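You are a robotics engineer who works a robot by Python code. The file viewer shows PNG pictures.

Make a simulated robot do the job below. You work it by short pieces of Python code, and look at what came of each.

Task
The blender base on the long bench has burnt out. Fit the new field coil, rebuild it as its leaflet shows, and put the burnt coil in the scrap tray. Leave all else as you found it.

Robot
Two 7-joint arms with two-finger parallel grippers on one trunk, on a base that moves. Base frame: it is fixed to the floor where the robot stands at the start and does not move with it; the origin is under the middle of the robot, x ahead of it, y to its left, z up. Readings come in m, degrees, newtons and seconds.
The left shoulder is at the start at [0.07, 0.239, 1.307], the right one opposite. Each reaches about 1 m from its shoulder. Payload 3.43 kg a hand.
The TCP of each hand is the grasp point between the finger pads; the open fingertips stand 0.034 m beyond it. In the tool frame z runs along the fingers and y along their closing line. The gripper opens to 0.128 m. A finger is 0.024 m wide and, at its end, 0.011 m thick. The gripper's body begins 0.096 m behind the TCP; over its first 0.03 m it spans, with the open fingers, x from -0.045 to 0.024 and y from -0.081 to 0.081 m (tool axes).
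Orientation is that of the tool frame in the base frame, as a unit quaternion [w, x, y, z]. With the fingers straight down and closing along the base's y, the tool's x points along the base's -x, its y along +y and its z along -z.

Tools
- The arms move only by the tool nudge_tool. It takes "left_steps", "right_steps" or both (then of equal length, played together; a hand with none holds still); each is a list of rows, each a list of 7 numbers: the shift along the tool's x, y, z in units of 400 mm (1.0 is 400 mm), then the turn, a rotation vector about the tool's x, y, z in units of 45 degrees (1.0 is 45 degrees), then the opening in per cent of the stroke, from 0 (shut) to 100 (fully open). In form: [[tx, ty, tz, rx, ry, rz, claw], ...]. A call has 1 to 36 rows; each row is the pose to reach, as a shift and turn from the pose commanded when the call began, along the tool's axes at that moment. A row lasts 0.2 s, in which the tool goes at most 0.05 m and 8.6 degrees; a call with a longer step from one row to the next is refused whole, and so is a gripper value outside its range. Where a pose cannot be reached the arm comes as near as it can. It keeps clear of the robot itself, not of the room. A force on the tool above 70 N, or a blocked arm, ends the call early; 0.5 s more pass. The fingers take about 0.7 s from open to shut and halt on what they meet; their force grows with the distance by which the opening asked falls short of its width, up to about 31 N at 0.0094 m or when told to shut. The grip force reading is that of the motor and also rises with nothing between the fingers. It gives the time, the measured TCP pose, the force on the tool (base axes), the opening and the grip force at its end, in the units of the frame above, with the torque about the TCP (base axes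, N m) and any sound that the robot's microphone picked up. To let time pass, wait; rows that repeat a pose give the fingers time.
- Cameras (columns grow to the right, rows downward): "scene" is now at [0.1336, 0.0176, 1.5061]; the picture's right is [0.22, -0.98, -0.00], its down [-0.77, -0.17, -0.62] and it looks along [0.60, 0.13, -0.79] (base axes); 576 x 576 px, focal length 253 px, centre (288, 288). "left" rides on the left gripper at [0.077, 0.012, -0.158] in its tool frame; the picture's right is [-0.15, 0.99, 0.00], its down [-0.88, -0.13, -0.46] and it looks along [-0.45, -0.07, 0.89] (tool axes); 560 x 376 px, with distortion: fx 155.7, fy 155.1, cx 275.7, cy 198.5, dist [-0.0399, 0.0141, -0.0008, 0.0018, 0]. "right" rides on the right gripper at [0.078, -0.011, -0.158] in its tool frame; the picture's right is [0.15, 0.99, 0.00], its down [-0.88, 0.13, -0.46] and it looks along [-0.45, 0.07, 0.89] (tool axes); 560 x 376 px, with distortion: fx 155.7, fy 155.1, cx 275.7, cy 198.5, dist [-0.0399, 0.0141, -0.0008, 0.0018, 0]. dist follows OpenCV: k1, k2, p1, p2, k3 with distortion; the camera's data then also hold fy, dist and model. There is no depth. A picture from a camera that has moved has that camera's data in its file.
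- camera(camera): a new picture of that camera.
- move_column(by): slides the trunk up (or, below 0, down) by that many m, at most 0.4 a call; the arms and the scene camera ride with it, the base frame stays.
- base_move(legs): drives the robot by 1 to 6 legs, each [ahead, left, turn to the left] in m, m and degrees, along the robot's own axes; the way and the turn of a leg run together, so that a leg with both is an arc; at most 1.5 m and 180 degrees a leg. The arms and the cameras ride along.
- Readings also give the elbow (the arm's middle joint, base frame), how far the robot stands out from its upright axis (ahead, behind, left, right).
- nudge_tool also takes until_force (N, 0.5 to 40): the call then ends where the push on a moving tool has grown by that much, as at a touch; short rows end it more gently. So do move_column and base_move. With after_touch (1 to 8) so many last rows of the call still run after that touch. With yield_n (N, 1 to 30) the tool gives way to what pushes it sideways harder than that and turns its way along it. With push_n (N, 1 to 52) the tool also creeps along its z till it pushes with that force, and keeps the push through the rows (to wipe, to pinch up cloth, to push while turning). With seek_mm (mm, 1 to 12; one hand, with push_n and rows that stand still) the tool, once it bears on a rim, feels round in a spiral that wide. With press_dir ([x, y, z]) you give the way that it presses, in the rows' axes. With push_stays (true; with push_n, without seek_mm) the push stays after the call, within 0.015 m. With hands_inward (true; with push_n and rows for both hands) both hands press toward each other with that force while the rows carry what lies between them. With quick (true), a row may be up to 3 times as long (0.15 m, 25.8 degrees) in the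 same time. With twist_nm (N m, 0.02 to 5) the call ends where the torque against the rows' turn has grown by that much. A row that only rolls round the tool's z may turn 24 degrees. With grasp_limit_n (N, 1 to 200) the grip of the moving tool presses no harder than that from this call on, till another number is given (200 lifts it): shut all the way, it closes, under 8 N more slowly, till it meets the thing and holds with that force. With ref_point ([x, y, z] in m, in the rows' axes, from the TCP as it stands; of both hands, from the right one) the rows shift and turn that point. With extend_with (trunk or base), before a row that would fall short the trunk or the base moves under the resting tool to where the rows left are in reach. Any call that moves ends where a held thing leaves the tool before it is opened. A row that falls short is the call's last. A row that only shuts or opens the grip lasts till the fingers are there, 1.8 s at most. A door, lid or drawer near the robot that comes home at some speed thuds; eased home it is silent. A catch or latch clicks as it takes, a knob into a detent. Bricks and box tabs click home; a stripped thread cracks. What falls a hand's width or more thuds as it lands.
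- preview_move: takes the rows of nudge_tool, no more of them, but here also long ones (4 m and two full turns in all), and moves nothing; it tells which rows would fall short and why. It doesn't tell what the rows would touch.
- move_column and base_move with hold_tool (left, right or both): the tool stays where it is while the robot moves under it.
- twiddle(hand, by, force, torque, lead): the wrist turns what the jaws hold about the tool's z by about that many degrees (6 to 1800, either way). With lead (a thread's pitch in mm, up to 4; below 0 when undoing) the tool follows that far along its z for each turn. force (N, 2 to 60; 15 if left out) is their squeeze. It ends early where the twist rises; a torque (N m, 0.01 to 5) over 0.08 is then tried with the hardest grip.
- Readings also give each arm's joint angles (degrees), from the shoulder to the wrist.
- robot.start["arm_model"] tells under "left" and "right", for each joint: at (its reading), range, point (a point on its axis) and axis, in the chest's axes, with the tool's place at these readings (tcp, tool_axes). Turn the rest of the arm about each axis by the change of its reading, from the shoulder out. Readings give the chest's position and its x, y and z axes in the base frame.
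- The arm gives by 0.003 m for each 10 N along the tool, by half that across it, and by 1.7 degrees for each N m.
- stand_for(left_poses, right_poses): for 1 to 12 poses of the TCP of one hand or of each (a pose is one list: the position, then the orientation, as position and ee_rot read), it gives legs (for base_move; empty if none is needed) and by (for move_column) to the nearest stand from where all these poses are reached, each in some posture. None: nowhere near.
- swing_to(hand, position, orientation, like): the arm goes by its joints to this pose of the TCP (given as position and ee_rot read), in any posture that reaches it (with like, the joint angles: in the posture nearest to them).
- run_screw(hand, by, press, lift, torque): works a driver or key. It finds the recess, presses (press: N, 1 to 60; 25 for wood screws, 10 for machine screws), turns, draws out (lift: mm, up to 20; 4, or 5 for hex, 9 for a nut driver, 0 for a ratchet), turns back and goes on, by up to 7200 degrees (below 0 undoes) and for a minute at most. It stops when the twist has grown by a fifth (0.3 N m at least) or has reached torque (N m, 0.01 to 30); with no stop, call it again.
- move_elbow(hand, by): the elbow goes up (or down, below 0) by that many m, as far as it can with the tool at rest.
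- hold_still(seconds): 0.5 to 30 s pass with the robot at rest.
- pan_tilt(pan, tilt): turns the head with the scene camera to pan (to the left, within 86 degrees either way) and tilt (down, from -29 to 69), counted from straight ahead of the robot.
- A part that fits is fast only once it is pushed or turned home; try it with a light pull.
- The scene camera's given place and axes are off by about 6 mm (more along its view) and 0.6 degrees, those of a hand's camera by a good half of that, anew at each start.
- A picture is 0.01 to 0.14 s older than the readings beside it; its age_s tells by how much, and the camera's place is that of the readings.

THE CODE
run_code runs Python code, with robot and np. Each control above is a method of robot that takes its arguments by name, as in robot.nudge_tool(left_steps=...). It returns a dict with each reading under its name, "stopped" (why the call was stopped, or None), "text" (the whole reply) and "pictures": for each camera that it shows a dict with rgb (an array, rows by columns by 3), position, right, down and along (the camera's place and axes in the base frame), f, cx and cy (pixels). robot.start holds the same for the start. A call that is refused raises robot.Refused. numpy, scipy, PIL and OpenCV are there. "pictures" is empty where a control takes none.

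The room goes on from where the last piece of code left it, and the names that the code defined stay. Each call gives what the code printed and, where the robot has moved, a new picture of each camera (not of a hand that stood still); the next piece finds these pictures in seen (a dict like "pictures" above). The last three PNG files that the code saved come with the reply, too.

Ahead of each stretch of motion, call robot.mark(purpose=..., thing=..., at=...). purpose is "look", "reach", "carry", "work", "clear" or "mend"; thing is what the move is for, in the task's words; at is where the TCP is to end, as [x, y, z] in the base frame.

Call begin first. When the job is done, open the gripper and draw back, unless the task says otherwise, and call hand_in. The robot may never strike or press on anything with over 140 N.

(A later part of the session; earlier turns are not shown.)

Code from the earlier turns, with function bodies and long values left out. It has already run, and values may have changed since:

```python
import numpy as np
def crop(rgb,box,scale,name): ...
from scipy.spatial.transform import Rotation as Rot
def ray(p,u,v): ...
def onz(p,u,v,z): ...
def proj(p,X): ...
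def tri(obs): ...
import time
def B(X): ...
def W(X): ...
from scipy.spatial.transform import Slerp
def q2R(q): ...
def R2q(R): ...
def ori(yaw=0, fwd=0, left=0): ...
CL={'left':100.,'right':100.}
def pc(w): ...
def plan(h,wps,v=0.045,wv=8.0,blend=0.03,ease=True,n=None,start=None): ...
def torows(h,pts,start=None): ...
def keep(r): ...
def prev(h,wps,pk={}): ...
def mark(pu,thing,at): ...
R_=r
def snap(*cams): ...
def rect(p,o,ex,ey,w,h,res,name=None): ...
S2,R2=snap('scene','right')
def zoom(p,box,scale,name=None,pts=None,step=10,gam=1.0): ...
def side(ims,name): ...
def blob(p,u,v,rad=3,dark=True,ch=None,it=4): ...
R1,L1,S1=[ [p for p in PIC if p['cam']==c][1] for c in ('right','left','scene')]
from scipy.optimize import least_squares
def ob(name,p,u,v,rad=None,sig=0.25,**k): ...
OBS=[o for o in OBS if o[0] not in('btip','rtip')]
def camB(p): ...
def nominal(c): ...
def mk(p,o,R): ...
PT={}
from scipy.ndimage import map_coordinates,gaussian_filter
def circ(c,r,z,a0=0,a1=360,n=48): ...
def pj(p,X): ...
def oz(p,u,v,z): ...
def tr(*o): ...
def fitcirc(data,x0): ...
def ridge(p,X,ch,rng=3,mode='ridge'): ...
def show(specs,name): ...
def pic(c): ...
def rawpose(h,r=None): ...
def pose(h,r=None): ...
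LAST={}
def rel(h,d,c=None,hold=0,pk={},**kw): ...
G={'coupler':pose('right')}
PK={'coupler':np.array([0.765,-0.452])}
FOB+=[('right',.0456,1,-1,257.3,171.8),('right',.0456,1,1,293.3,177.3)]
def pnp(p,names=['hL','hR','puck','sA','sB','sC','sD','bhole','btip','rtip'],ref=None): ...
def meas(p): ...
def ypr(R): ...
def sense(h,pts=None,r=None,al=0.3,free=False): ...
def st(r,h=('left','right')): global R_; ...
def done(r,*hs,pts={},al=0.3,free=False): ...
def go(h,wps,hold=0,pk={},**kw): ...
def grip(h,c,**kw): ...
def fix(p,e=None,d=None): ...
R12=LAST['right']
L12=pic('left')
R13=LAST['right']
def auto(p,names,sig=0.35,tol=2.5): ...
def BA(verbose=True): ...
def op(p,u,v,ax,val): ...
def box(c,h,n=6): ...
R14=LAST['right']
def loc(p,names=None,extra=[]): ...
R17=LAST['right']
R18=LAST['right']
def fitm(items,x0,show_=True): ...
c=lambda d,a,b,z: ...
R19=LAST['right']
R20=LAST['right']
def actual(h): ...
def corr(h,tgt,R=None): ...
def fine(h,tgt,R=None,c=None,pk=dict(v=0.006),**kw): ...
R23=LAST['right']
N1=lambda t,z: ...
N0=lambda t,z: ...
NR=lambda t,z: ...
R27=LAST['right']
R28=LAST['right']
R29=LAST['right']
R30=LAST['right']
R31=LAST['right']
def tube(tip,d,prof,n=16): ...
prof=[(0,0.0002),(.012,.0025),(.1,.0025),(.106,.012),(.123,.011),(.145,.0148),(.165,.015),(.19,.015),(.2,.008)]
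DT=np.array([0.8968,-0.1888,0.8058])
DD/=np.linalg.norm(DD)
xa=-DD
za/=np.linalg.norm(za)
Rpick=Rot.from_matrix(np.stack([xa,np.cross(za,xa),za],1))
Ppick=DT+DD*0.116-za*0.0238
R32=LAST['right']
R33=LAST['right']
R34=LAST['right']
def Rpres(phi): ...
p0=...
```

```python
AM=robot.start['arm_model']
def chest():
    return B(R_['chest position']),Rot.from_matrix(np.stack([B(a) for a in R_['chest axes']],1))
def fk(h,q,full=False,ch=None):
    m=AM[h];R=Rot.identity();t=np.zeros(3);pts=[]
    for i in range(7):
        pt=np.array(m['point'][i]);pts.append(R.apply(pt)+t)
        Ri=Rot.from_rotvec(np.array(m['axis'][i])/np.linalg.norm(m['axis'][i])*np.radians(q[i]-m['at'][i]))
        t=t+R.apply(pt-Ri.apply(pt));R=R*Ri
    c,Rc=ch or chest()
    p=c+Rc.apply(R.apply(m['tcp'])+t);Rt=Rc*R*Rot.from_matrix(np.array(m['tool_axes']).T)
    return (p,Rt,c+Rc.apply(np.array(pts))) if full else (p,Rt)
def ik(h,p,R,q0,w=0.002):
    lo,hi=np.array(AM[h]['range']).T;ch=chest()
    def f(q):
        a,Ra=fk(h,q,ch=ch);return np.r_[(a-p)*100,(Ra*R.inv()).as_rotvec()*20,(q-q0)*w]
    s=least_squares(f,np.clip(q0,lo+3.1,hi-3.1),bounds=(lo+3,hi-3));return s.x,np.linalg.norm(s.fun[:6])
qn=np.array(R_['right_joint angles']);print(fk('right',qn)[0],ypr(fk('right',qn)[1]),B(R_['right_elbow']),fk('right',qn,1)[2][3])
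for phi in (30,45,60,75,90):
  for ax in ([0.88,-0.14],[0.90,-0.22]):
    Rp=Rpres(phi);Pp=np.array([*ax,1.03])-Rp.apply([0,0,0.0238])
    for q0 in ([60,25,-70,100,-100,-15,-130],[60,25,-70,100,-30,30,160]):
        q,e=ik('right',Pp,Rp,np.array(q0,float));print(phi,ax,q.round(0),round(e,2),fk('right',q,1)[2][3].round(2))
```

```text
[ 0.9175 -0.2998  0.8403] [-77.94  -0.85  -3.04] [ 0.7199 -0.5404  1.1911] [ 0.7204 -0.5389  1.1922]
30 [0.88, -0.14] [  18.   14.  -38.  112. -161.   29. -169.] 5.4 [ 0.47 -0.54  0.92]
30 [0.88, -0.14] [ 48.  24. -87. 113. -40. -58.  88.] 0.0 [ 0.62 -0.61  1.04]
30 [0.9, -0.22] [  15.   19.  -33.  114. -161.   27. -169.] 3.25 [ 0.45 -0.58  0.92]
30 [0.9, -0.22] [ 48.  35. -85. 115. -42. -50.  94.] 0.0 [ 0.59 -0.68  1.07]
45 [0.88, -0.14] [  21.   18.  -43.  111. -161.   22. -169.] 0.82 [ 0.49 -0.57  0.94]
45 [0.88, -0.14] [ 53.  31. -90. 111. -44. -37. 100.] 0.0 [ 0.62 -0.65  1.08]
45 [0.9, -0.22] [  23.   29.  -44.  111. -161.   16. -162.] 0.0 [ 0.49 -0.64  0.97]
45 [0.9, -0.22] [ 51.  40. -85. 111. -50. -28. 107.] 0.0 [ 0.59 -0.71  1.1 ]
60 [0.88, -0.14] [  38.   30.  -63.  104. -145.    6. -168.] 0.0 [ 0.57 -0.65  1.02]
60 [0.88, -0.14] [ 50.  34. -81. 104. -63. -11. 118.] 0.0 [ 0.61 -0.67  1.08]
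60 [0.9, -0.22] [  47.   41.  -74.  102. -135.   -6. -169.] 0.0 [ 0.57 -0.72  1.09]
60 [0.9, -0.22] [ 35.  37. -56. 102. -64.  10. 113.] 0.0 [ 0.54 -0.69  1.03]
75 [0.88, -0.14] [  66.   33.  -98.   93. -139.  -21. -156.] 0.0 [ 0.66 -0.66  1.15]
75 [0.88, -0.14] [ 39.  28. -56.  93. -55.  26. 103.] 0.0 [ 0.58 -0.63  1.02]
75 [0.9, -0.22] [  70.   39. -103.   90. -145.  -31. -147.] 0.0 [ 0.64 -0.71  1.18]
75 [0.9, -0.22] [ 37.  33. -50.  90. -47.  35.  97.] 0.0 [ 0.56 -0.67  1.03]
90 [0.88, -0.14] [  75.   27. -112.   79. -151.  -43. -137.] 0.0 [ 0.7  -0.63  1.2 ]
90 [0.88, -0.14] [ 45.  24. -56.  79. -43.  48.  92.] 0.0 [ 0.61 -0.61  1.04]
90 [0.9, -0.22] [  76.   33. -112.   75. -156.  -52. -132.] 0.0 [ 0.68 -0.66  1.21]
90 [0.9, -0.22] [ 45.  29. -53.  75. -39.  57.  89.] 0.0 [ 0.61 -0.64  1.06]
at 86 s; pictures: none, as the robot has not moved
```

```python
def plan2(wl,wr,pk={}):
    n=max(len(plan('left',wl,**pk)),len(plan('right',wr,**pk)))
    return plan('left',wl,n=n,**pk),plan('right',wr,n=n,**pk)
def go2(wl,wr,pk={},dry=False,**kw):
    pl,pr=plan2(wl,wr,pk)
    if dry:
        r=robot.preview_move(left_steps=torows('left',pl),right_steps=torows('right',pr));print(len(pl),r['text']);return pl,pr
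    r=robot.nudge_tool(left_steps=torows('left',pl),right_steps=torows('right',pr),**kw);CL['left']=pl[-1][2];CL['right']=pr[-1][2]
    return done(r,'left','right',pts={'left':pl,'right':pr})
HX=np.array([0.865,-0.185]);HZ=1.01
Rp=ori(-270,0,90);Pp=np.array([*HX,HZ])-Rp.apply([0,0,0.0238])
p0,R0=pose('right')
wr=[(p0+[-0.004,0,0.045],R0),([0.885,-0.295,0.96],ori(-130,0,12)),([0.868,-0.26,1.0],ori(-200,0,48)),(Pp,Rp)]
wl=[([0.78,0.02,1.10],ori(0),70),([*HX,HZ+0.053+0.085],ori(0),pc(.055))]
pl,pr=go2(wl,wr,pk=dict(v=0.035,blend=0.02),dry=True)
q=qn.copy()
for p,R,c_ in pr[::2]:
    q,e=ik('right',p,R,q);print(p,'tip',(p+R.apply([.116,0,.024])).round(3),'butt',(p+R.apply([-.087,0,.024])).round(3),'cam',(p+R.apply([.078,0,-.158])).round(3),q.round(0),fk('right',q,1)[2][3].round(2))
```

```text
30 every row is in reach
[ 0.9198 -0.3002  0.8537] tip [ 0.895 -0.189  0.823] butt [ 0.939 -0.386  0.835] cam [ 0.901 -0.215  1.007] [  75.   15. -101.   71. -102.   74.  -43.] [ 0.72 -0.54  1.2 ]
[ 0.9119 -0.2993  0.8949] tip [ 0.905 -0.184  0.869] butt [ 0.917 -0.387  0.872] cam [ 0.908 -0.219  1.052] [ 78.  18. -98.  76. -99.  77. -34.] [ 0.72 -0.56  1.22]
[ 0.9026 -0.2978  0.9174] tip [ 0.925 -0.183  0.9  ] butt [ 0.885 -0.381  0.889] cam [ 0.922 -0.231  1.079] [ 78.  21. -95.  80. -96.  76. -19.] [ 0.72 -0.58  1.22]
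[ 0.8933 -0.2963  0.9399] tip [ 0.945 -0.19   0.93 ] butt [ 0.854 -0.37   0.906] cam [ 0.931 -0.249  1.105] [ 78.  24. -93.  85. -95.  75.  -3.] [ 0.71 -0.61  1.23]
[ 0.8856 -0.2934  0.9586] tip [ 0.962 -0.203  0.954] butt [ 0.828 -0.352  0.921] cam [ 0.938 -0.271  1.125] [ 78.  27. -90.  89. -94.  73.  12.] [ 0.7  -0.63  1.23]
[ 0.8812 -0.2872  0.9689] tip [ 0.975 -0.215  0.962] butt [ 0.808 -0.328  0.934] cam [ 0.956 -0.297  1.128] [ 76.  29. -87.  87. -88.  72.  21.] [ 0.7  -0.64  1.22]
[ 0.8778 -0.2802  0.9769] tip [ 0.984 -0.228  0.965] butt [ 0.794 -0.3    0.949] cam [ 0.966 -0.324  1.123] [ 74.  31. -84.  87. -83.  69.  30.] [ 0.69 -0.65  1.21]
[ 0.8744 -0.2731  0.985 ] tip [ 0.987 -0.243  0.964] butt [ 0.786 -0.272  0.967] cam [ 0.966 -0.352  1.113] [ 72.  33. -81.  88. -79.  64.  40.] [ 0.68 -0.66  1.2 ]
[ 0.8713 -0.2657  0.9923] tip [ 0.985 -0.257  0.959] butt [ 0.784 -0.244  0.986] cam [ 0.957 -0.377  1.099] [ 69.  35. -79.  91. -76.  58.  51.] [ 0.66 -0.68  1.19]
[ 0.869  -0.2575  0.9979] tip [ 0.976 -0.267  0.949] butt [ 0.788 -0.219  1.007] cam [ 0.943 -0.395  1.079] [ 66.  37. -78.  93. -74.  51.  62.] [ 0.65 -0.69  1.17]
[ 0.8675 -0.2485  1.0019] tip [ 0.96  -0.259  0.929] butt [ 0.795 -0.206  1.034] cam [ 0.944 -0.401  1.048] [ 63.  36. -74.  88. -63.  53.  65.] [ 0.65 -0.68  1.15]
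[ 0.8668 -0.2387  1.0042] tip [ 0.94  -0.246  0.911] butt [ 0.807 -0.195  1.056] cam [ 0.936 -0.401  1.014] [ 59.  34. -71.  84. -54.  54.  68.] [ 0.64 -0.67  1.13]
[ 0.8662 -0.2287  1.0061] tip [ 0.916 -0.229  0.899] butt [ 0.824 -0.189  1.075] cam [ 0.919 -0.395  0.982] [ 55.  33. -68.  81. -46.  53.  73.] [ 0.63 -0.67  1.11]
[ 0.8656 -0.2188  1.0081] tip [ 0.89  -0.208  0.893] butt [ 0.844 -0.185  1.089] cam [ 0.895 -0.384  0.954] [ 51.  32. -66.  80. -39.  51.  78.] [ 0.62 -0.66  1.08]
[ 0.8651 -0.2103  1.0097] tip [ 0.869 -0.188  0.893] butt [ 0.862 -0.185  1.096] cam [ 0.87  -0.37   0.935] [ 47.  31. -64.  81. -33.  48.  82.] [ 0.61 -0.65  1.06]
at 86 s; pictures: scene
```

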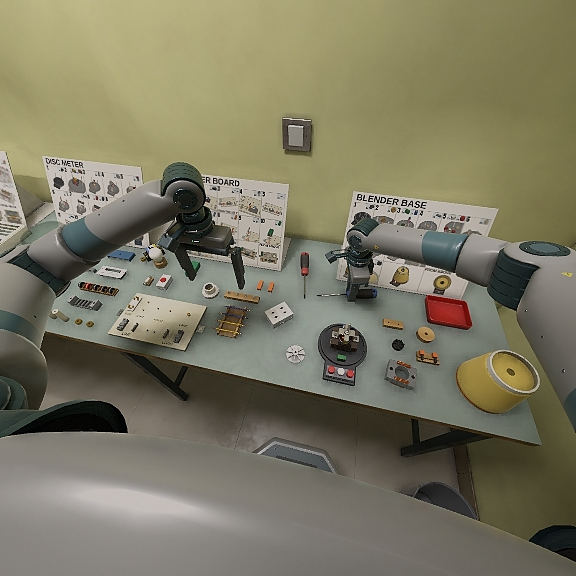

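```python
mark('carry','screwdriver',Pp)
go2(wl,wr,pk=dict(v=0.035,blend=0.02))
R35=LAST['right'];L35=LAST['left'];S35=pic('scene')
t,R=meas(R35);dv=tube(t+R.apply([.116,0,.0238]),R.apply([-1,0,0]),prof)
show([(R35,(235,50,325,245),5,[dv]),(L35,(235,140,315,215),10,[dv])],'a.png')
```

```text
t 93.2 stopped 
    left F [-0.1 -0.  -0.7] T [0.03 0.   0.01] w 0.0559 g 0.1 J [90.4, 18.2, -78.3, 91.8, 90.3, -101.8, 73.6]
    right F [ 0.8  0.1 -1.4] T [-0.06 -0.01 -0.03] w 0.0263 g 30.9 J [46.9, 31.7, -64.6, 82.8, -30.3, 45.9, 82.8]
    left meas [ 0.8627 -0.1855  1.1489] [ 0.04 -0.14  0.17] cmd [ 0.8643 -0.1852  1.1483] [ 0.01 -0.04  0.05]
    right meas [ 0.865  -0.2094  1.0106] [90.09  0.16 90.36] cmd [ 0.865  -0.209   1.0102] [90.03  0.05 90.11]
at 93 s; pictures: scene, right, left, a.png
```

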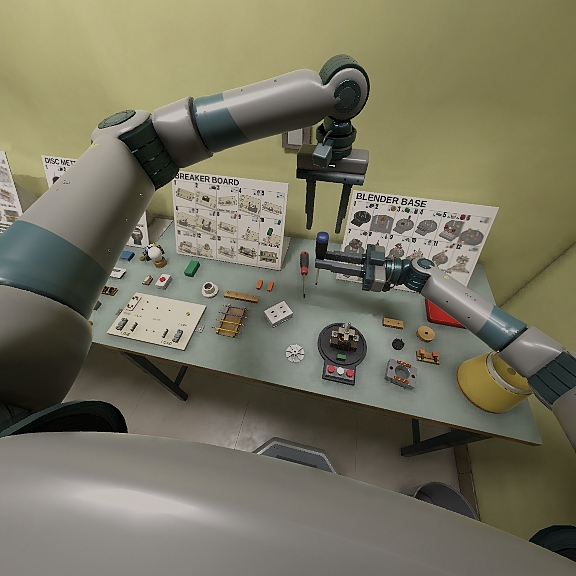

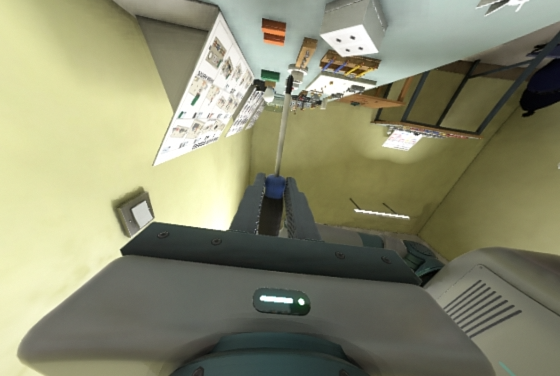

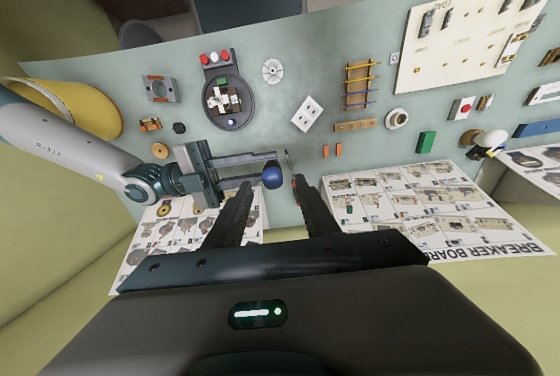

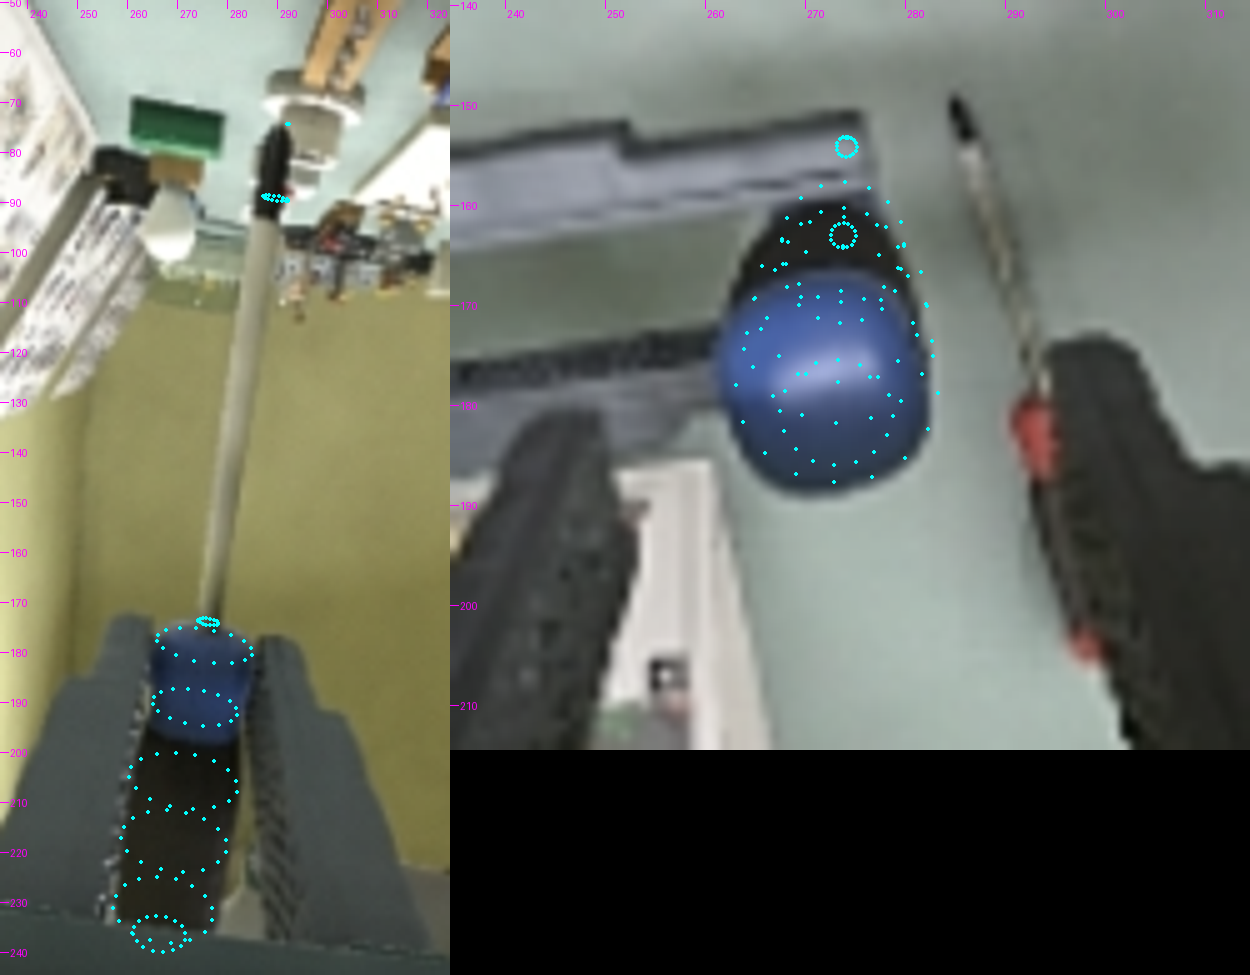

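```python
def auto(p,names,sig=0.35,tol=2.5,quiet=False):
    out=[]
    for n in names:
        u,v=pj(p,PT[n])[0]
        q=fix(p);dist=(W(PT[n])-q['position'])@q['along']
        if dist<0.03 or not(10<u<p['rgb'].shape[1]-10 and 10<v<p['rgb'].shape[0]-10): continue
        dark=True;ch=None;s_=sig if n[0] in 'hs' else 0.6
        if n=='wb': size,dark,ch,s_=.0075,False,[0,0.5,0.5],0.5
        elif n in('rbL','rbR'): continue
        elif n=='cap': size,dark,ch,s_=.0055,False,[1,0,0],0.5
        else: size={'h':.0025,'s':.003,'p':.004,'c':.004,'b':.0035,'r':.0035}[n[0]]
        rad=max(2.5,1.5+(1.4 if dark else 1.15)*size*q['f']/dist)
        try: a,b=blob(p,u,v,rad,dark=dark,ch=ch,it=6)
        except Exception: continue
        if np.hypot(a-u,b-v)<tol: OBS.append((n,p,a,b,s_));out.append(f'{n}({a-u:.1f},{b-v:.1f})')
        else: out.append(n+'X')
    if not quiet: print('   ',' '.join(out))
auto(L35,['sA','sB','sC','sD','wb','cap','cL','cR','puck'])
auto(R35,['sA','sB','sC','sD'])
auto(R30,['hL','hR']);
show([(L35,(135,40,335,170),7,[np.array([PT[n] for n in ['sA','sB','sC','sD','wb','cap','cL','cR','puck','rbL','rbR','rtip']])])],'a.png')
t,R=meas(L35)
show([(L35,(230,160,320,215),10,[np.array([t+R.apply([x,y*(0.0559/2+.0006),0.0332]) for x in (-.012,.012) for y in (-1,1)])],0.6),(L1,(205,160,345,215),4.5,[np.array([meas(L1)[0]+meas(L1)[1].apply([x,y*(0.128/2+.0006),0.0332]) for x in (-.012,.012) for y in (-1,1)])],0.6)],'b.png')
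```

```text
sA(-0.7,0.0) sB(-0.7,-0.0) sC(-0.8,0.1) sD(-0.7,0.0) wb(-0.7,0.1) cap(-0.3,-0.2) cL(-0.3,0.3) cR(-0.6,0.0) puck(-0.3,0.1)
    sA(-0.5,0.3) sB(-0.5,0.5) sC(-0.4,0.3) sD(-0.5,0.4)
    hL(0.3,0.3) hRX
at 93 s; pictures: a.png, b.png
```

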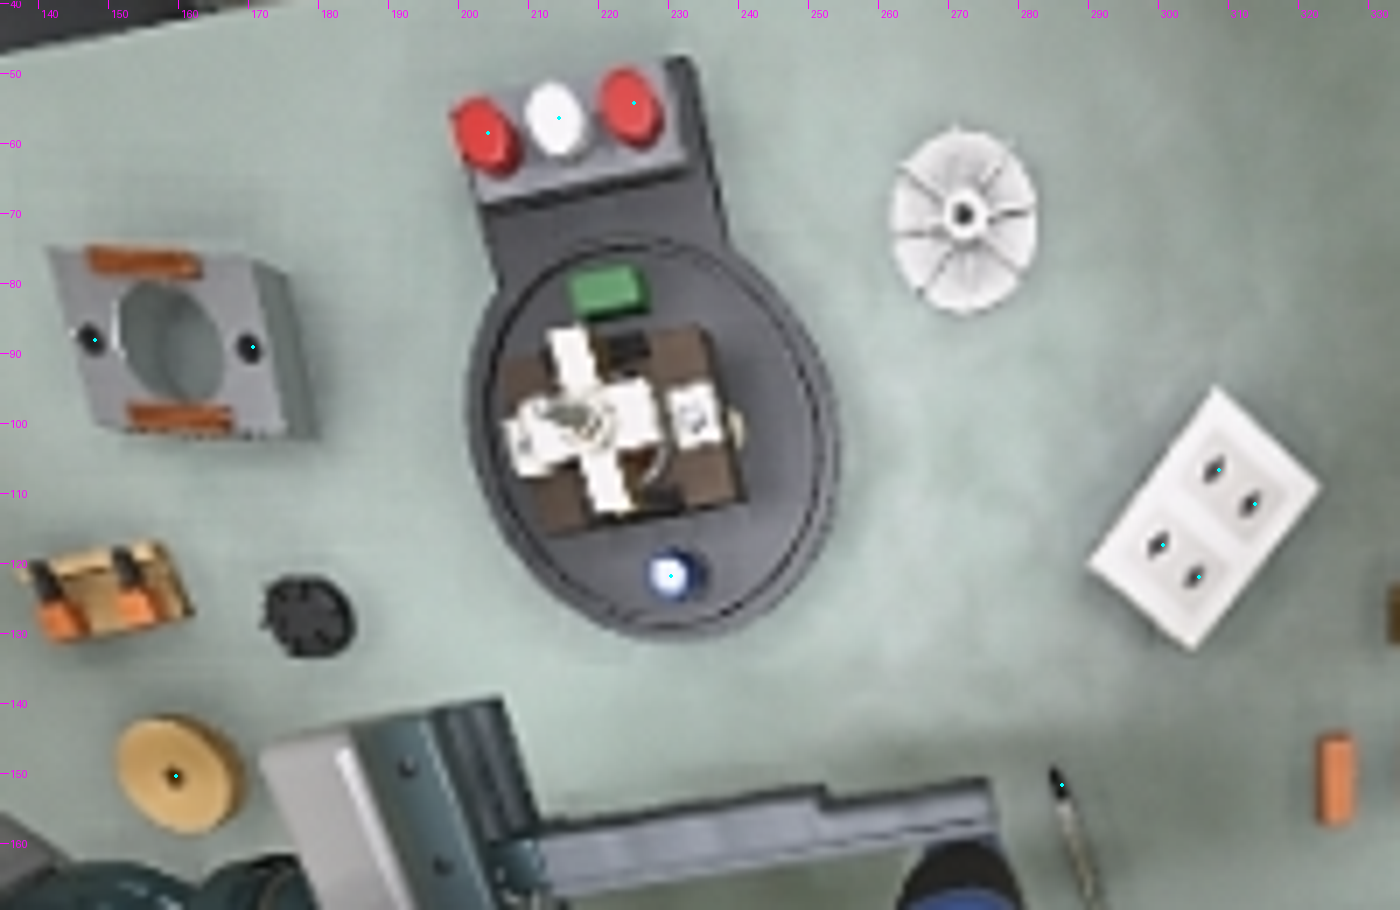

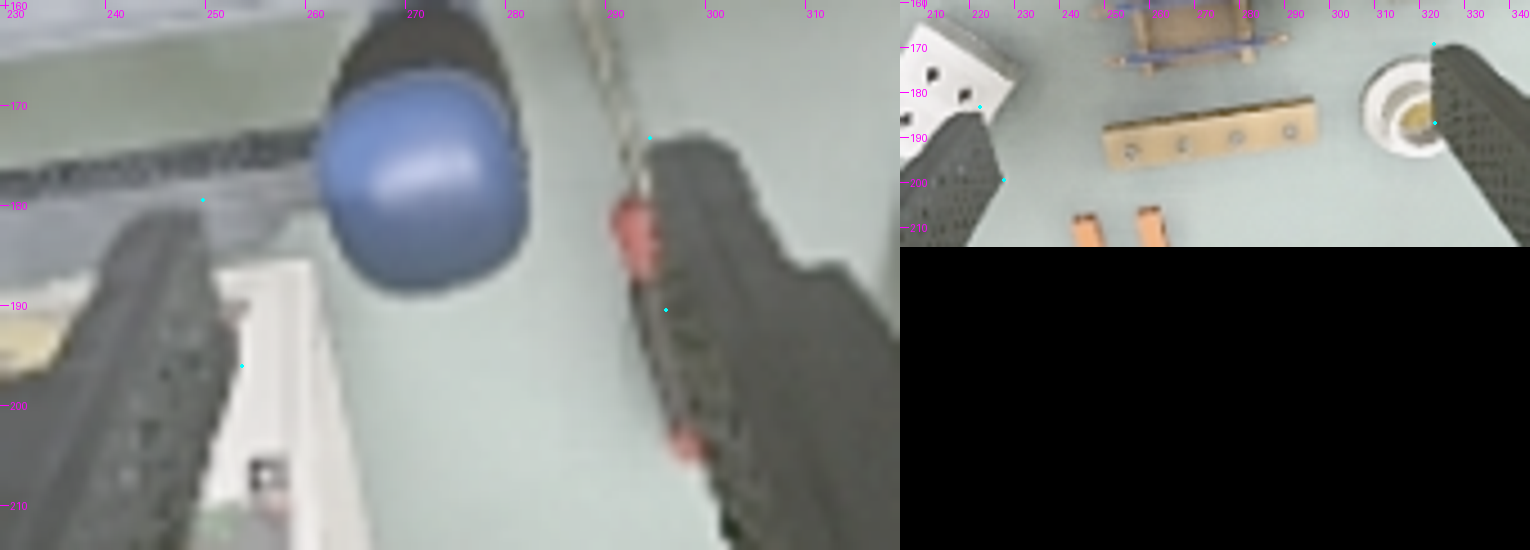

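```python
FOB+=[('left',.0559,1,-1,249.2,180.3),('left',.0559,-1,-1,253.4,195.3),('left',.0559,1,1,294.2,173.8),('left',.128,1,-1,222.3,184.3),('left',.128,-1,-1,227.5,199.5),('left',.128,1,1,322.6,169.7),('left',.128,-1,1,323.3,186.5)]
OBS=[o for o in OBS if not(o[1] is R30 and o[0] in('hL','hR'))]
ob('rbL',L35,224.3,54,sig=.5);ob('rbR',L35,203.3,58.2,sig=.5);ob('rtip',L35,285.6,151.4,sig=.5);ob('rtip',R33,293.5,25,sig=.8)
for p in (R27,R29,R30,R31,R18,R17,R34,R20): auto(p,['cap'] if p not in (R18,) else [],quiet=False)
auto(R27,['wb'])
side([zoom(R29,(245,105,325,145),9,gam=2.5),zoom(R31,(455,185,495,220),10)],'a.png')
side([zoom(R27,(245,135,310,165),11,gam=2.5),zoom(R18,(392,160,420,185),12),zoom(R33,(42,66,72,92),12)],'b.png')
side([zoom(R34,(0,55,30,95),10),zoom(R33,(68,142,92,160),16),zoom(R30,(455,183,490,215),10)],'c.png')
```

```text
Traceback (most recent call last):
  File "code53", line 5, in <module>
    for p in (R27,R29,R30,R31,R18,R17,R34,R20): auto(p,['cap'] if p not in (R18,) else [],quiet=False)
                                                                  ^^^^^^^^^^^^^^^
ValueError: The truth value of an array with more than one element is ambiguous. Use a.any() or a.all()
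at 93 s; pictures: none, as the robot has not moved
```

```python
print([(o[0],o[1]['clock']) for o in OBS[-5:]])
OBS=[o for o in OBS if not(o[1] is R27 and o[0]=='cap')]
for p in (R27,R29,R30,R31,R17,R34): auto(p,['cap'])
auto(R27,['wb'])
side([zoom(R29,(245,105,325,145),9,gam=2.5),zoom(R31,(455,185,495,220),10)],'a.png')
side([zoom(R27,(245,135,310,165),11,gam=2.5),zoom(R18,(392,160,420,185),12),zoom(R33,(42,66,72,92),12)],'b.png')
side([zoom(R34,(0,55,30,95),10),zoom(R33,(68,142,92,160),16),zoom(R30,(455,183,490,215),10)],'c.png')
```

```text
[('sD', 93.2), ('rbL', 93.2), ('rbR', 93.2), ('rtip', 93.2), ('rtip', 83.6)]
    cap(-0.2,0.1)
    cap(-0.1,0.3)
    capX
    capX
    cap(0.0,0.1)
    cap(0.7,-0.3)
    wb(-0.1,0.9)
at 93 s; pictures: a.png, b.png, c.png
```

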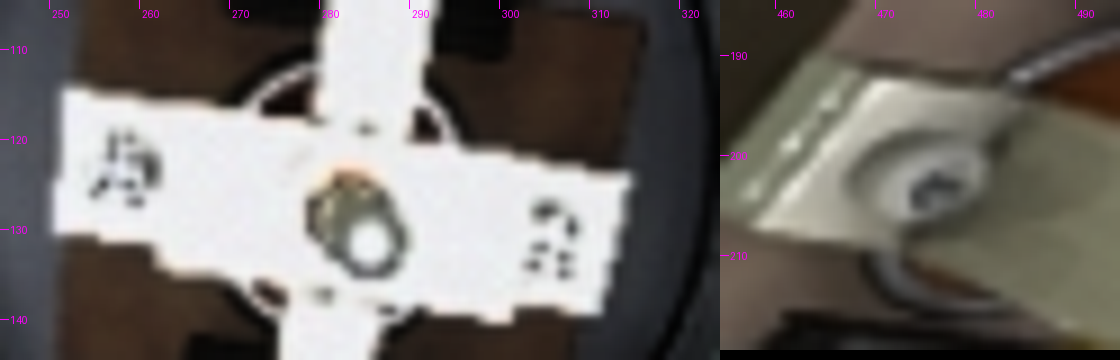

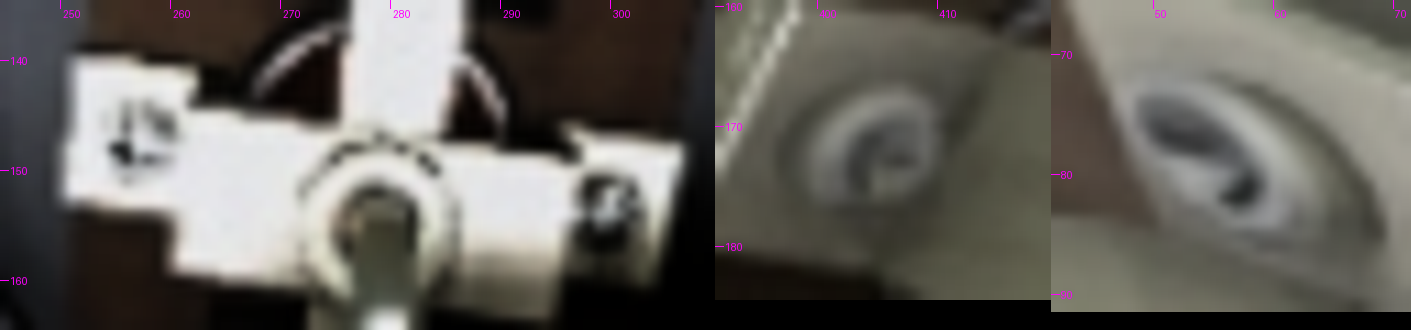

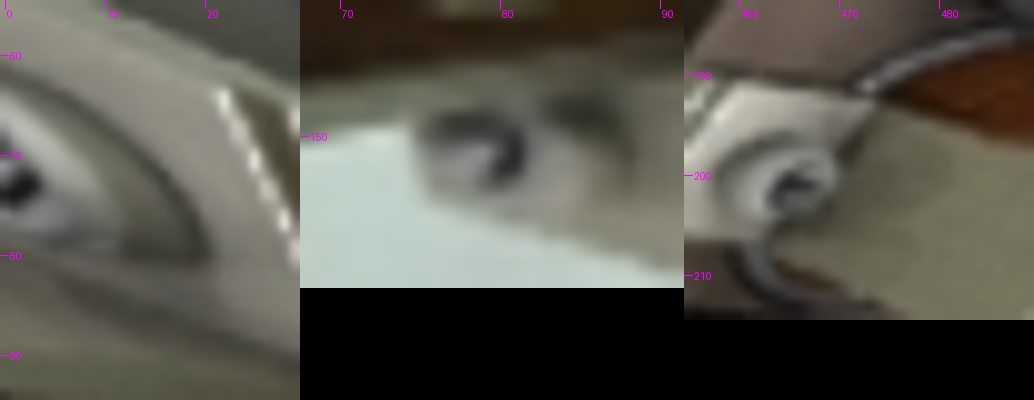

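```python
for p,uv in [(R29,(258.3,123.2)),(R27,(257.3,146.8)),(R18,(405.7,172.6)),(R33,(54,78)),(L12,(115.8,176)),(L35,(233.6,99))]: ob('zL',p,*uv,sig=.5)
for p,uv in [(R29,(305.7,131.2)),(R27,(299.8,153.6)),(R31,(475.8,203.4)),(R30,(465.6,201)),(R33,(78.5,150.9)),(R13,(18.3,112.8)),(R12,(36.2,114.7))]: ob('zR',p,*uv,sig=.5)
for p,uv in [(R29,(285.3,131.3)),(R27,(279.6,164.4)),(R14,(275.7,196.6)),(R28,(282,165.6)),(L12,(64.5,190))]: ob('top',p,*uv,sig=.6)
ob('fanhub',L35,272.2,70.1,sig=.4);ob('fanhub',R19,274,187.3,sig=.5)
for p in (R27,R29,R20): 
    X=[0.675,-0.160,0.812];u,v=pj(p,X)[0];print(u,v,ob('fanhub',p,u,v,3,sig=.5))
t0=time.time();BA();print(time.time()-t0)
```

```text
199.4787300784593 164.89652462956624 (199.2349701393497, 165.021300597213)
194.40792100710436 149.6066466303867 (194.20446473871132, 149.6407914764079)
202.4074999371651 203.42774153885085 (202.2079030976966, 203.85166799046866)
scene [1.2  5.59 1.24] [-0.41  0.07 -0.  ] +- [2.8 3.7 1.7] [0.28 0.21 0.13]
left [ 1.74 -0.49  2.3 ] [-0.12  0.45 -0.  ] +- [0.4 0.6 0.9] [0.12 0.09 0.07]
right [ 1.81  1.98 -0.46] [-0.34 -0.12 -0.09] +- [0.3 0.4 0.5] [0.09 0.05 0.04]
rms 0.32 f [ 0.0008 -0.0009] pose rms [0.45 0.31 0.37 0.3  0.26 0.46]
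bhole [ 0.9362 -0.3741  0.8305] [0.6 0.5 1.5]
btip [ 0.8982 -0.1956  0.8058] [0.6 1.3 1.9]
cL [ 0.6786 -0.4243  0.8305] [0.4 0.4 0.8]
cR [ 0.6677 -0.4808  0.8299] [0.4 0.4 0.9]
cap [ 0.7759 -0.2908  0.8401] [0.3 0.3 0.6]
fanhub [ 0.6756 -0.1604  0.8142] [0.7 0.6 1.6]
hL [ 0.8367 -0.4258  0.8129] [0.2 0.2 0.6]
hR [ 0.8367 -0.4557  0.813 ] [0.2 0.2 0.6]
puck [ 0.8185 -0.5355  0.8157] [0.3 0.4 0.7]
rbL [ 0.6371 -0.265   0.8426] [0.5 0.5 0.7]
rbR [ 0.6373 -0.3151  0.8427] [0.5 0.5 0.7]
rhole [ 1.0608 -0.1227  0.8336] [4.8 9.1 7.3]
rtip [ 0.8831 -0.1495  0.806 ] [0.5 0.8 1.4]
sA [ 0.8062 -0.0879  0.8282] [0.3 0.4 0.6]
sB [ 0.7928 -0.1012  0.8282] [0.3 0.3 0.5]
sC [ 0.7836 -0.0649  0.8281] [0.3 0.4 0.6]
sD [ 0.7702 -0.0783  0.8281] [0.3 0.4 0.6]
top [ 0.7286 -0.2909  0.9351] [0.4 0.4 1. ]
wb [ 0.637  -0.2904  0.8426] [0.4 0.4 0.7]
zL [ 0.7291 -0.2624  0.8701] [0.4 0.4 0.7]
zR [ 0.7291 -0.3191  0.87  ] [0.3 0.4 0.6]
15.796790599822998
at 93 s; pictures: none, as the robot has not moved
```

```python
A=np.array([0.7288,-0.2908])
def edges(p,v,u0,u1,ch=[1,1,1]):
    g=p['rgb'].astype(float)@np.array(ch,float);s=np.arange(u0,u1,.05);x=map_coordinates(g,[np.full(len(s),v),s],order=3);d=np.gradient(gaussian_filter(x,8))
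    return s[np.argmin(d)],s[np.argmax(d)]
tR,RR=R35['best'];tL,RL=L35['best'];print(tR,ypr(RR),tL,ypr(RL))
# shank centre line in the right camera (R34, light bench behind), as y offset in the tool frame at depth z=0.0238
t,R=meas(R34);q=dict(R34);q['best']=(np.zeros(3),Rot.identity())
for v in (80,86,91):
    a,b=edges(R34,v,280,298);print(v,a,b,op(q,(a+b)/2,v,2,.0238))
for v in (205,215,225,230):
    a,b=edges(R34,v,270,288);print(v,b,op(q,b,v,2,.0238))
print('shank base',op(q,275.8,174,2,.0238),'collar',op(q,263.8,186,2,.0238),op(q,284,188,2,.0238))
prof=[(0,0.0002),(.015,.0025),(.1,.0025),(.107,.013),(.125,.0122),(.145,.0152),(.165,.0158),(.19,.0158),(.2,.011)]
dv=tube(tR+RR.apply([.116,0,.0238]),RR.apply([-1,0,0]),prof,24)
show([(L35,(250,145,295,195),14,[dv]),(S35,(305,225,345,295),10,[dv])],'a.png')
```

```text
[ 0.865  -0.2095  1.0105] [90.09  0.16 90.35] [ 0.8629 -0.1852  1.149 ] [ 0.03 -0.16  0.19]
80 286.7000000000015 292.55000000000285 [ 0.1113 -0.0014  0.0238]
86 286.0500000000014 291.5500000000026 [ 0.1065 -0.0013  0.0238]
91 285.4000000000012 291.1000000000025 [ 0.1023 -0.001   0.0238]
205 282.3000000000028 [-0.0263  0.0147  0.0238]
215 281.4000000000026 [-0.0425  0.0162  0.0238]
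225 279.7000000000022 [-0.0601  0.0166  0.0238]
230 278.700000000002 [-0.0694  0.0165  0.0238]
shank base [ 0.0158 -0.0004  0.0238] collar [-0.0023 -0.0132  0.0238] [-0.0012  0.0127  0.0238]
at 93 s; pictures: a.png
```

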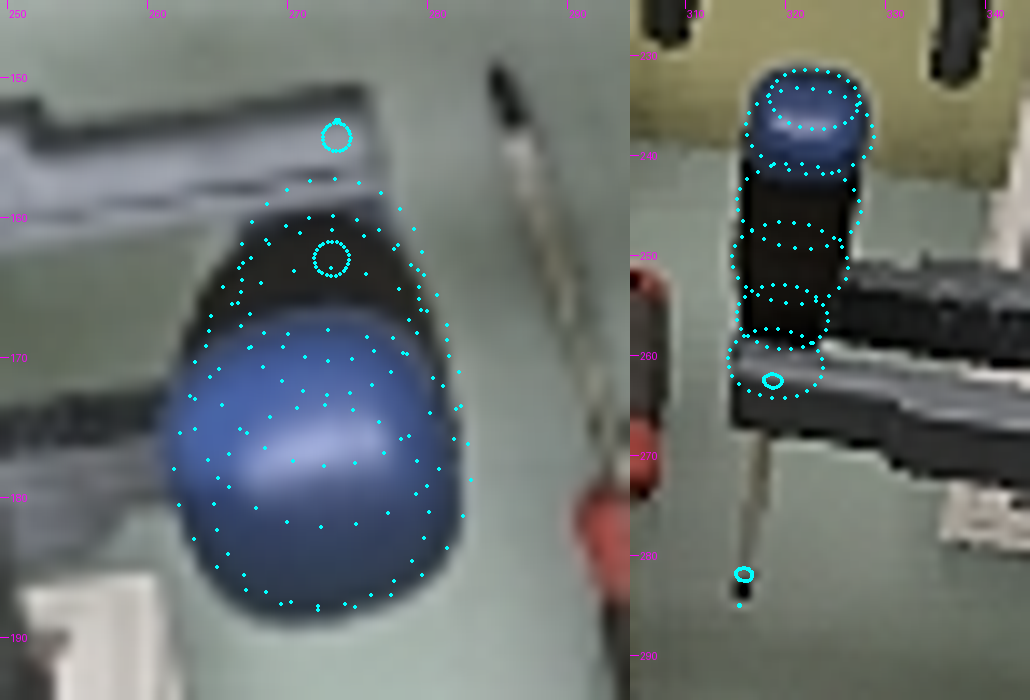

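```python
Pt=tR+RR.apply([.116,-.0014,.0238]);Pb=tR+RR.apply([-.087,.0006,.0231]);ax=(Pt-Pb)/np.linalg.norm(Pt-Pb);print(Pt,Pb,ax)
def alignz(R,z):
    z0=R.apply([0,0,1]);v=np.cross(z0,z);return Rot.from_rotvec(v*np.arcsin(np.linalg.norm(v))/max(np.linalg.norm(v),1e-12))*R
RLg=alignz(ori(0),ax);PLg=Pt-ax*0.170;print(PLg,ypr(RLg))
mark('reach','screwdriver handle',PLg)
go('left',[(PLg-ax*0.05,RLg,pc(.05)),(PLg-ax*0.006,RLg,pc(.044))],pk=dict(v=0.02))
L36=LAST['left'];loc(L36,['sA','sB','sC','sD','wb','cap','cL','cR','puck']);R36=pic('right')
dv=tube(Pt,-ax,prof,24)
show([(L36,(235,140,315,235),8,[dv]),(R36,(235,150,325,245),8,None,.7)],'a.png')
```

```text
[ 0.8665 -0.1849  0.8946] [ 0.8642 -0.1869  1.0976] [ 0.0114  0.0096 -0.9999]
[ 0.8646 -0.1866  1.0646] [ 0.   -0.65  0.55]
t 95.1 stopped 
    left F [-0.5  0.3 -0.1] T [0.01 0.   0.01] w 0.0441 g 0.1 J [84.8, 18.5, -82.2, 92.9, 84.5, -96.6, 73.6]
    left meas [ 0.8628 -0.1873  1.0717] [ 0.01 -0.48  0.54] cmd [ 0.864  -0.1868  1.071 ] [ 0.   -0.6   0.55]
    sA(0.3,0.1) sB(0.0,0.2) sC(0.1,0.2) sD(0.1,0.1) wb(0.1,0.3) cap(0.3,0.1) cL(0.3,0.3) cR(0.4,0.3) puck(-0.0,-1.0)
   loc [ 0.8626 -0.1875  1.0718] [ 0.02 -0.46  0.52] n 9 rms px 0.28
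at 95 s; pictures: scene, left, a.png
```

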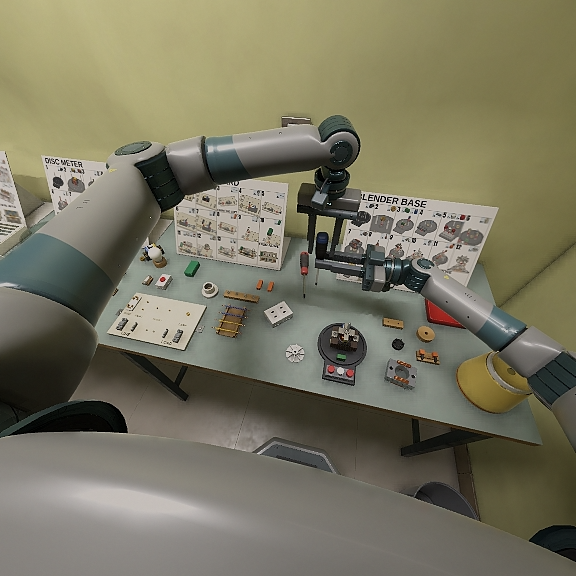

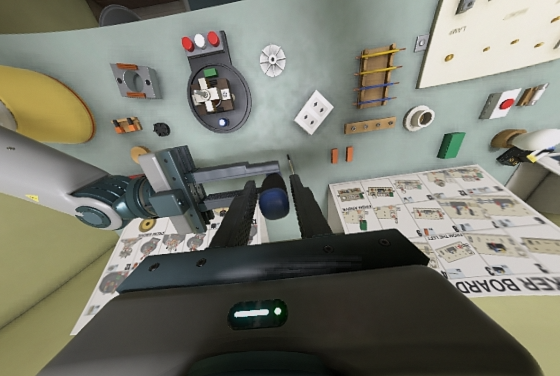

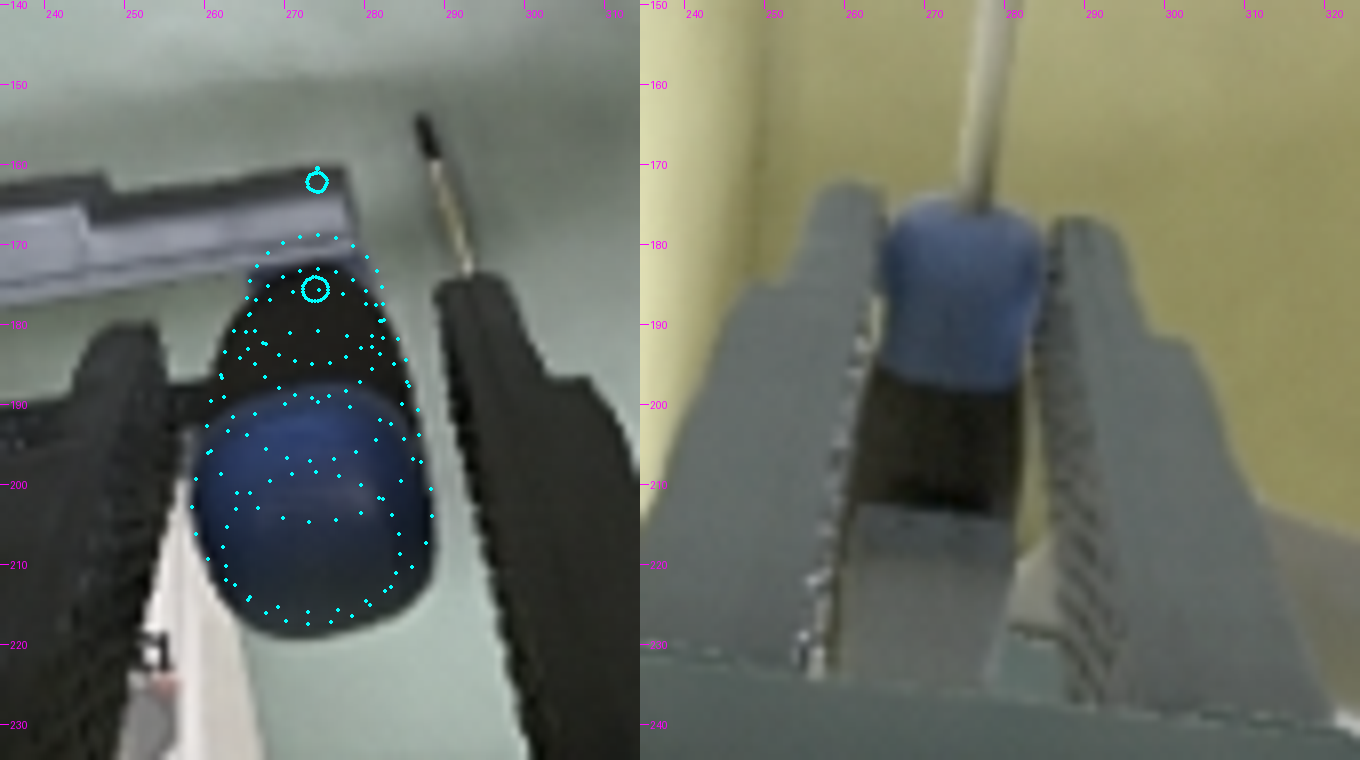

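```python
LML=['sA','sB','sC','sD','wb','cap','cL','cR']
fine('left',PLg+[-0.0003,0,0],RLg,pc(.04),pk=dict(v=0.004))
L37=LAST['left'];loc(L37,LML)
grip('left',0)
st(R_,('right',))
L38=LAST['left'];loc(L38,LML);R38=pic('right')
```

```text
t 96.2 stopped 
    left F [ 0.2 -0.1  0.1] T [-0.03  0.03 -0.03] w 0.0402 g 0.0 J [84.3, 18.5, -82.5, 92.7, 83.7, -96.2, 73.3]
    left meas [ 0.865  -0.1859  1.0651] [-0.08 -0.68  0.63] cmd [ 0.8655 -0.1859  1.0642] [-0.04 -0.76  0.59]
    sA(0.3,-0.0) sB(0.3,0.0) sC(0.2,0.1) sD(0.3,0.0) wb(0.6,0.1) cap(0.5,-0.3) cL(0.7,0.0) cR(0.9,-0.0)
   loc [ 0.865  -0.1865  1.0656] [-0.06 -0.67  0.59] n 8 rms px 0.09
t 96.7 stopped 
    left F [0.1 0.6 0.1] T [-0.06  0.06 -0.01] w 0.029 g 30.5 J [84.3, 18.5, -82.5, 92.6, 83.7, -96.2, 73.3]
    left meas [ 0.8651 -0.1857  1.0651] [-0.08 -0.66  0.64] cmd [ 0.8655 -0.1859  1.0643] [-0.04 -0.75  0.6 ]
t 96.7 stopped 
    right F [ 1.1 -0.5 -0.9] T [-0.01 -0.    0.  ] w 0.0263 g 30.7 J [46.9, 31.6, -64.5, 82.7, -30.3, 45.9, 82.7]
    sA(0.3,0.2) sB(0.3,0.2) sC(0.2,0.3) sD(0.3,0.2) wb(0.5,0.2) cap(0.4,-0.0) cL(0.5,0.1) cR(0.6,0.0)
   loc [ 0.8648 -0.1862  1.0652] [-0.05 -0.64  0.62] n 8 rms px 0.06
at 97 s; pictures: scene, right, left
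```

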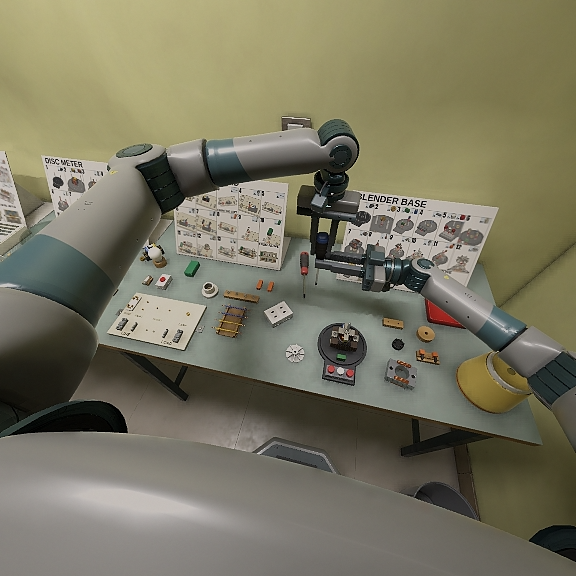

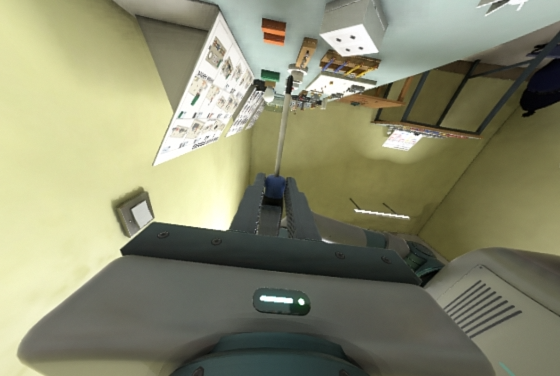

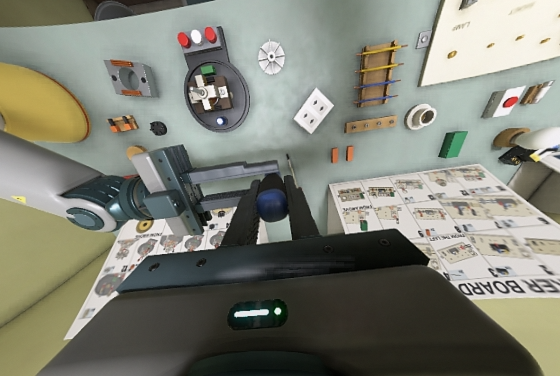

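```python
G['handover']=dict(left=(L38['best']),right=R35['best'],cl=pose('left'),cr=pose('right'))
mark('clear','screwdriver',pose('right')[0]+[0,-0.08,0])
grip('right',pc(0.06))
R39=LAST['right'];loc(R39,['sA','sB','sC','sD']);L39=pic('left');loc(L39,LML);S39=pic('scene')
tL,RL=L39['best'];dv=tube(tL+RL.apply([0,0,.1705]),RL.apply([0,0,-1]),prof,24)
show([(R39,(245,60,315,235),6,[dv],.8),(L39,(245,145,305,230),12,[dv],.7),(S39,(305,225,345,295),10,[dv])],'a.png')
```

```text
t 97.3 stopped 
    right F [-0.4 -0.3  0.4] T [-0.02  0.01 -0.04] w 0.0604 g 0.1 J [46.8, 31.7, -64.6, 82.9, -30.2, 45.8, 82.8]
    right meas [ 0.865  -0.2092  1.0109] [89.95  0.12 90.37] cmd [ 0.865  -0.209   1.0102] [90.02  0.05 90.13]
    sA(-0.6,-0.0) sB(-0.6,0.0) sC(-0.6,-0.0) sD(-0.6,0.0)
   loc [ 0.8644 -0.2094  1.0108] [89.94  0.14 90.36] n 4 rms px 0.04
    sA(0.3,0.2) sB(0.3,0.3) sC(0.3,0.3) sD(0.3,0.3) wb(0.6,0.3) cap(0.4,-0.0) cL(0.6,0.1) cR(0.7,0.1)
   loc [ 0.8648 -0.1861  1.0648] [-0.05 -0.63  0.62] n 8 rms px 0.06
at 97 s; pictures: scene, right, a.png
```

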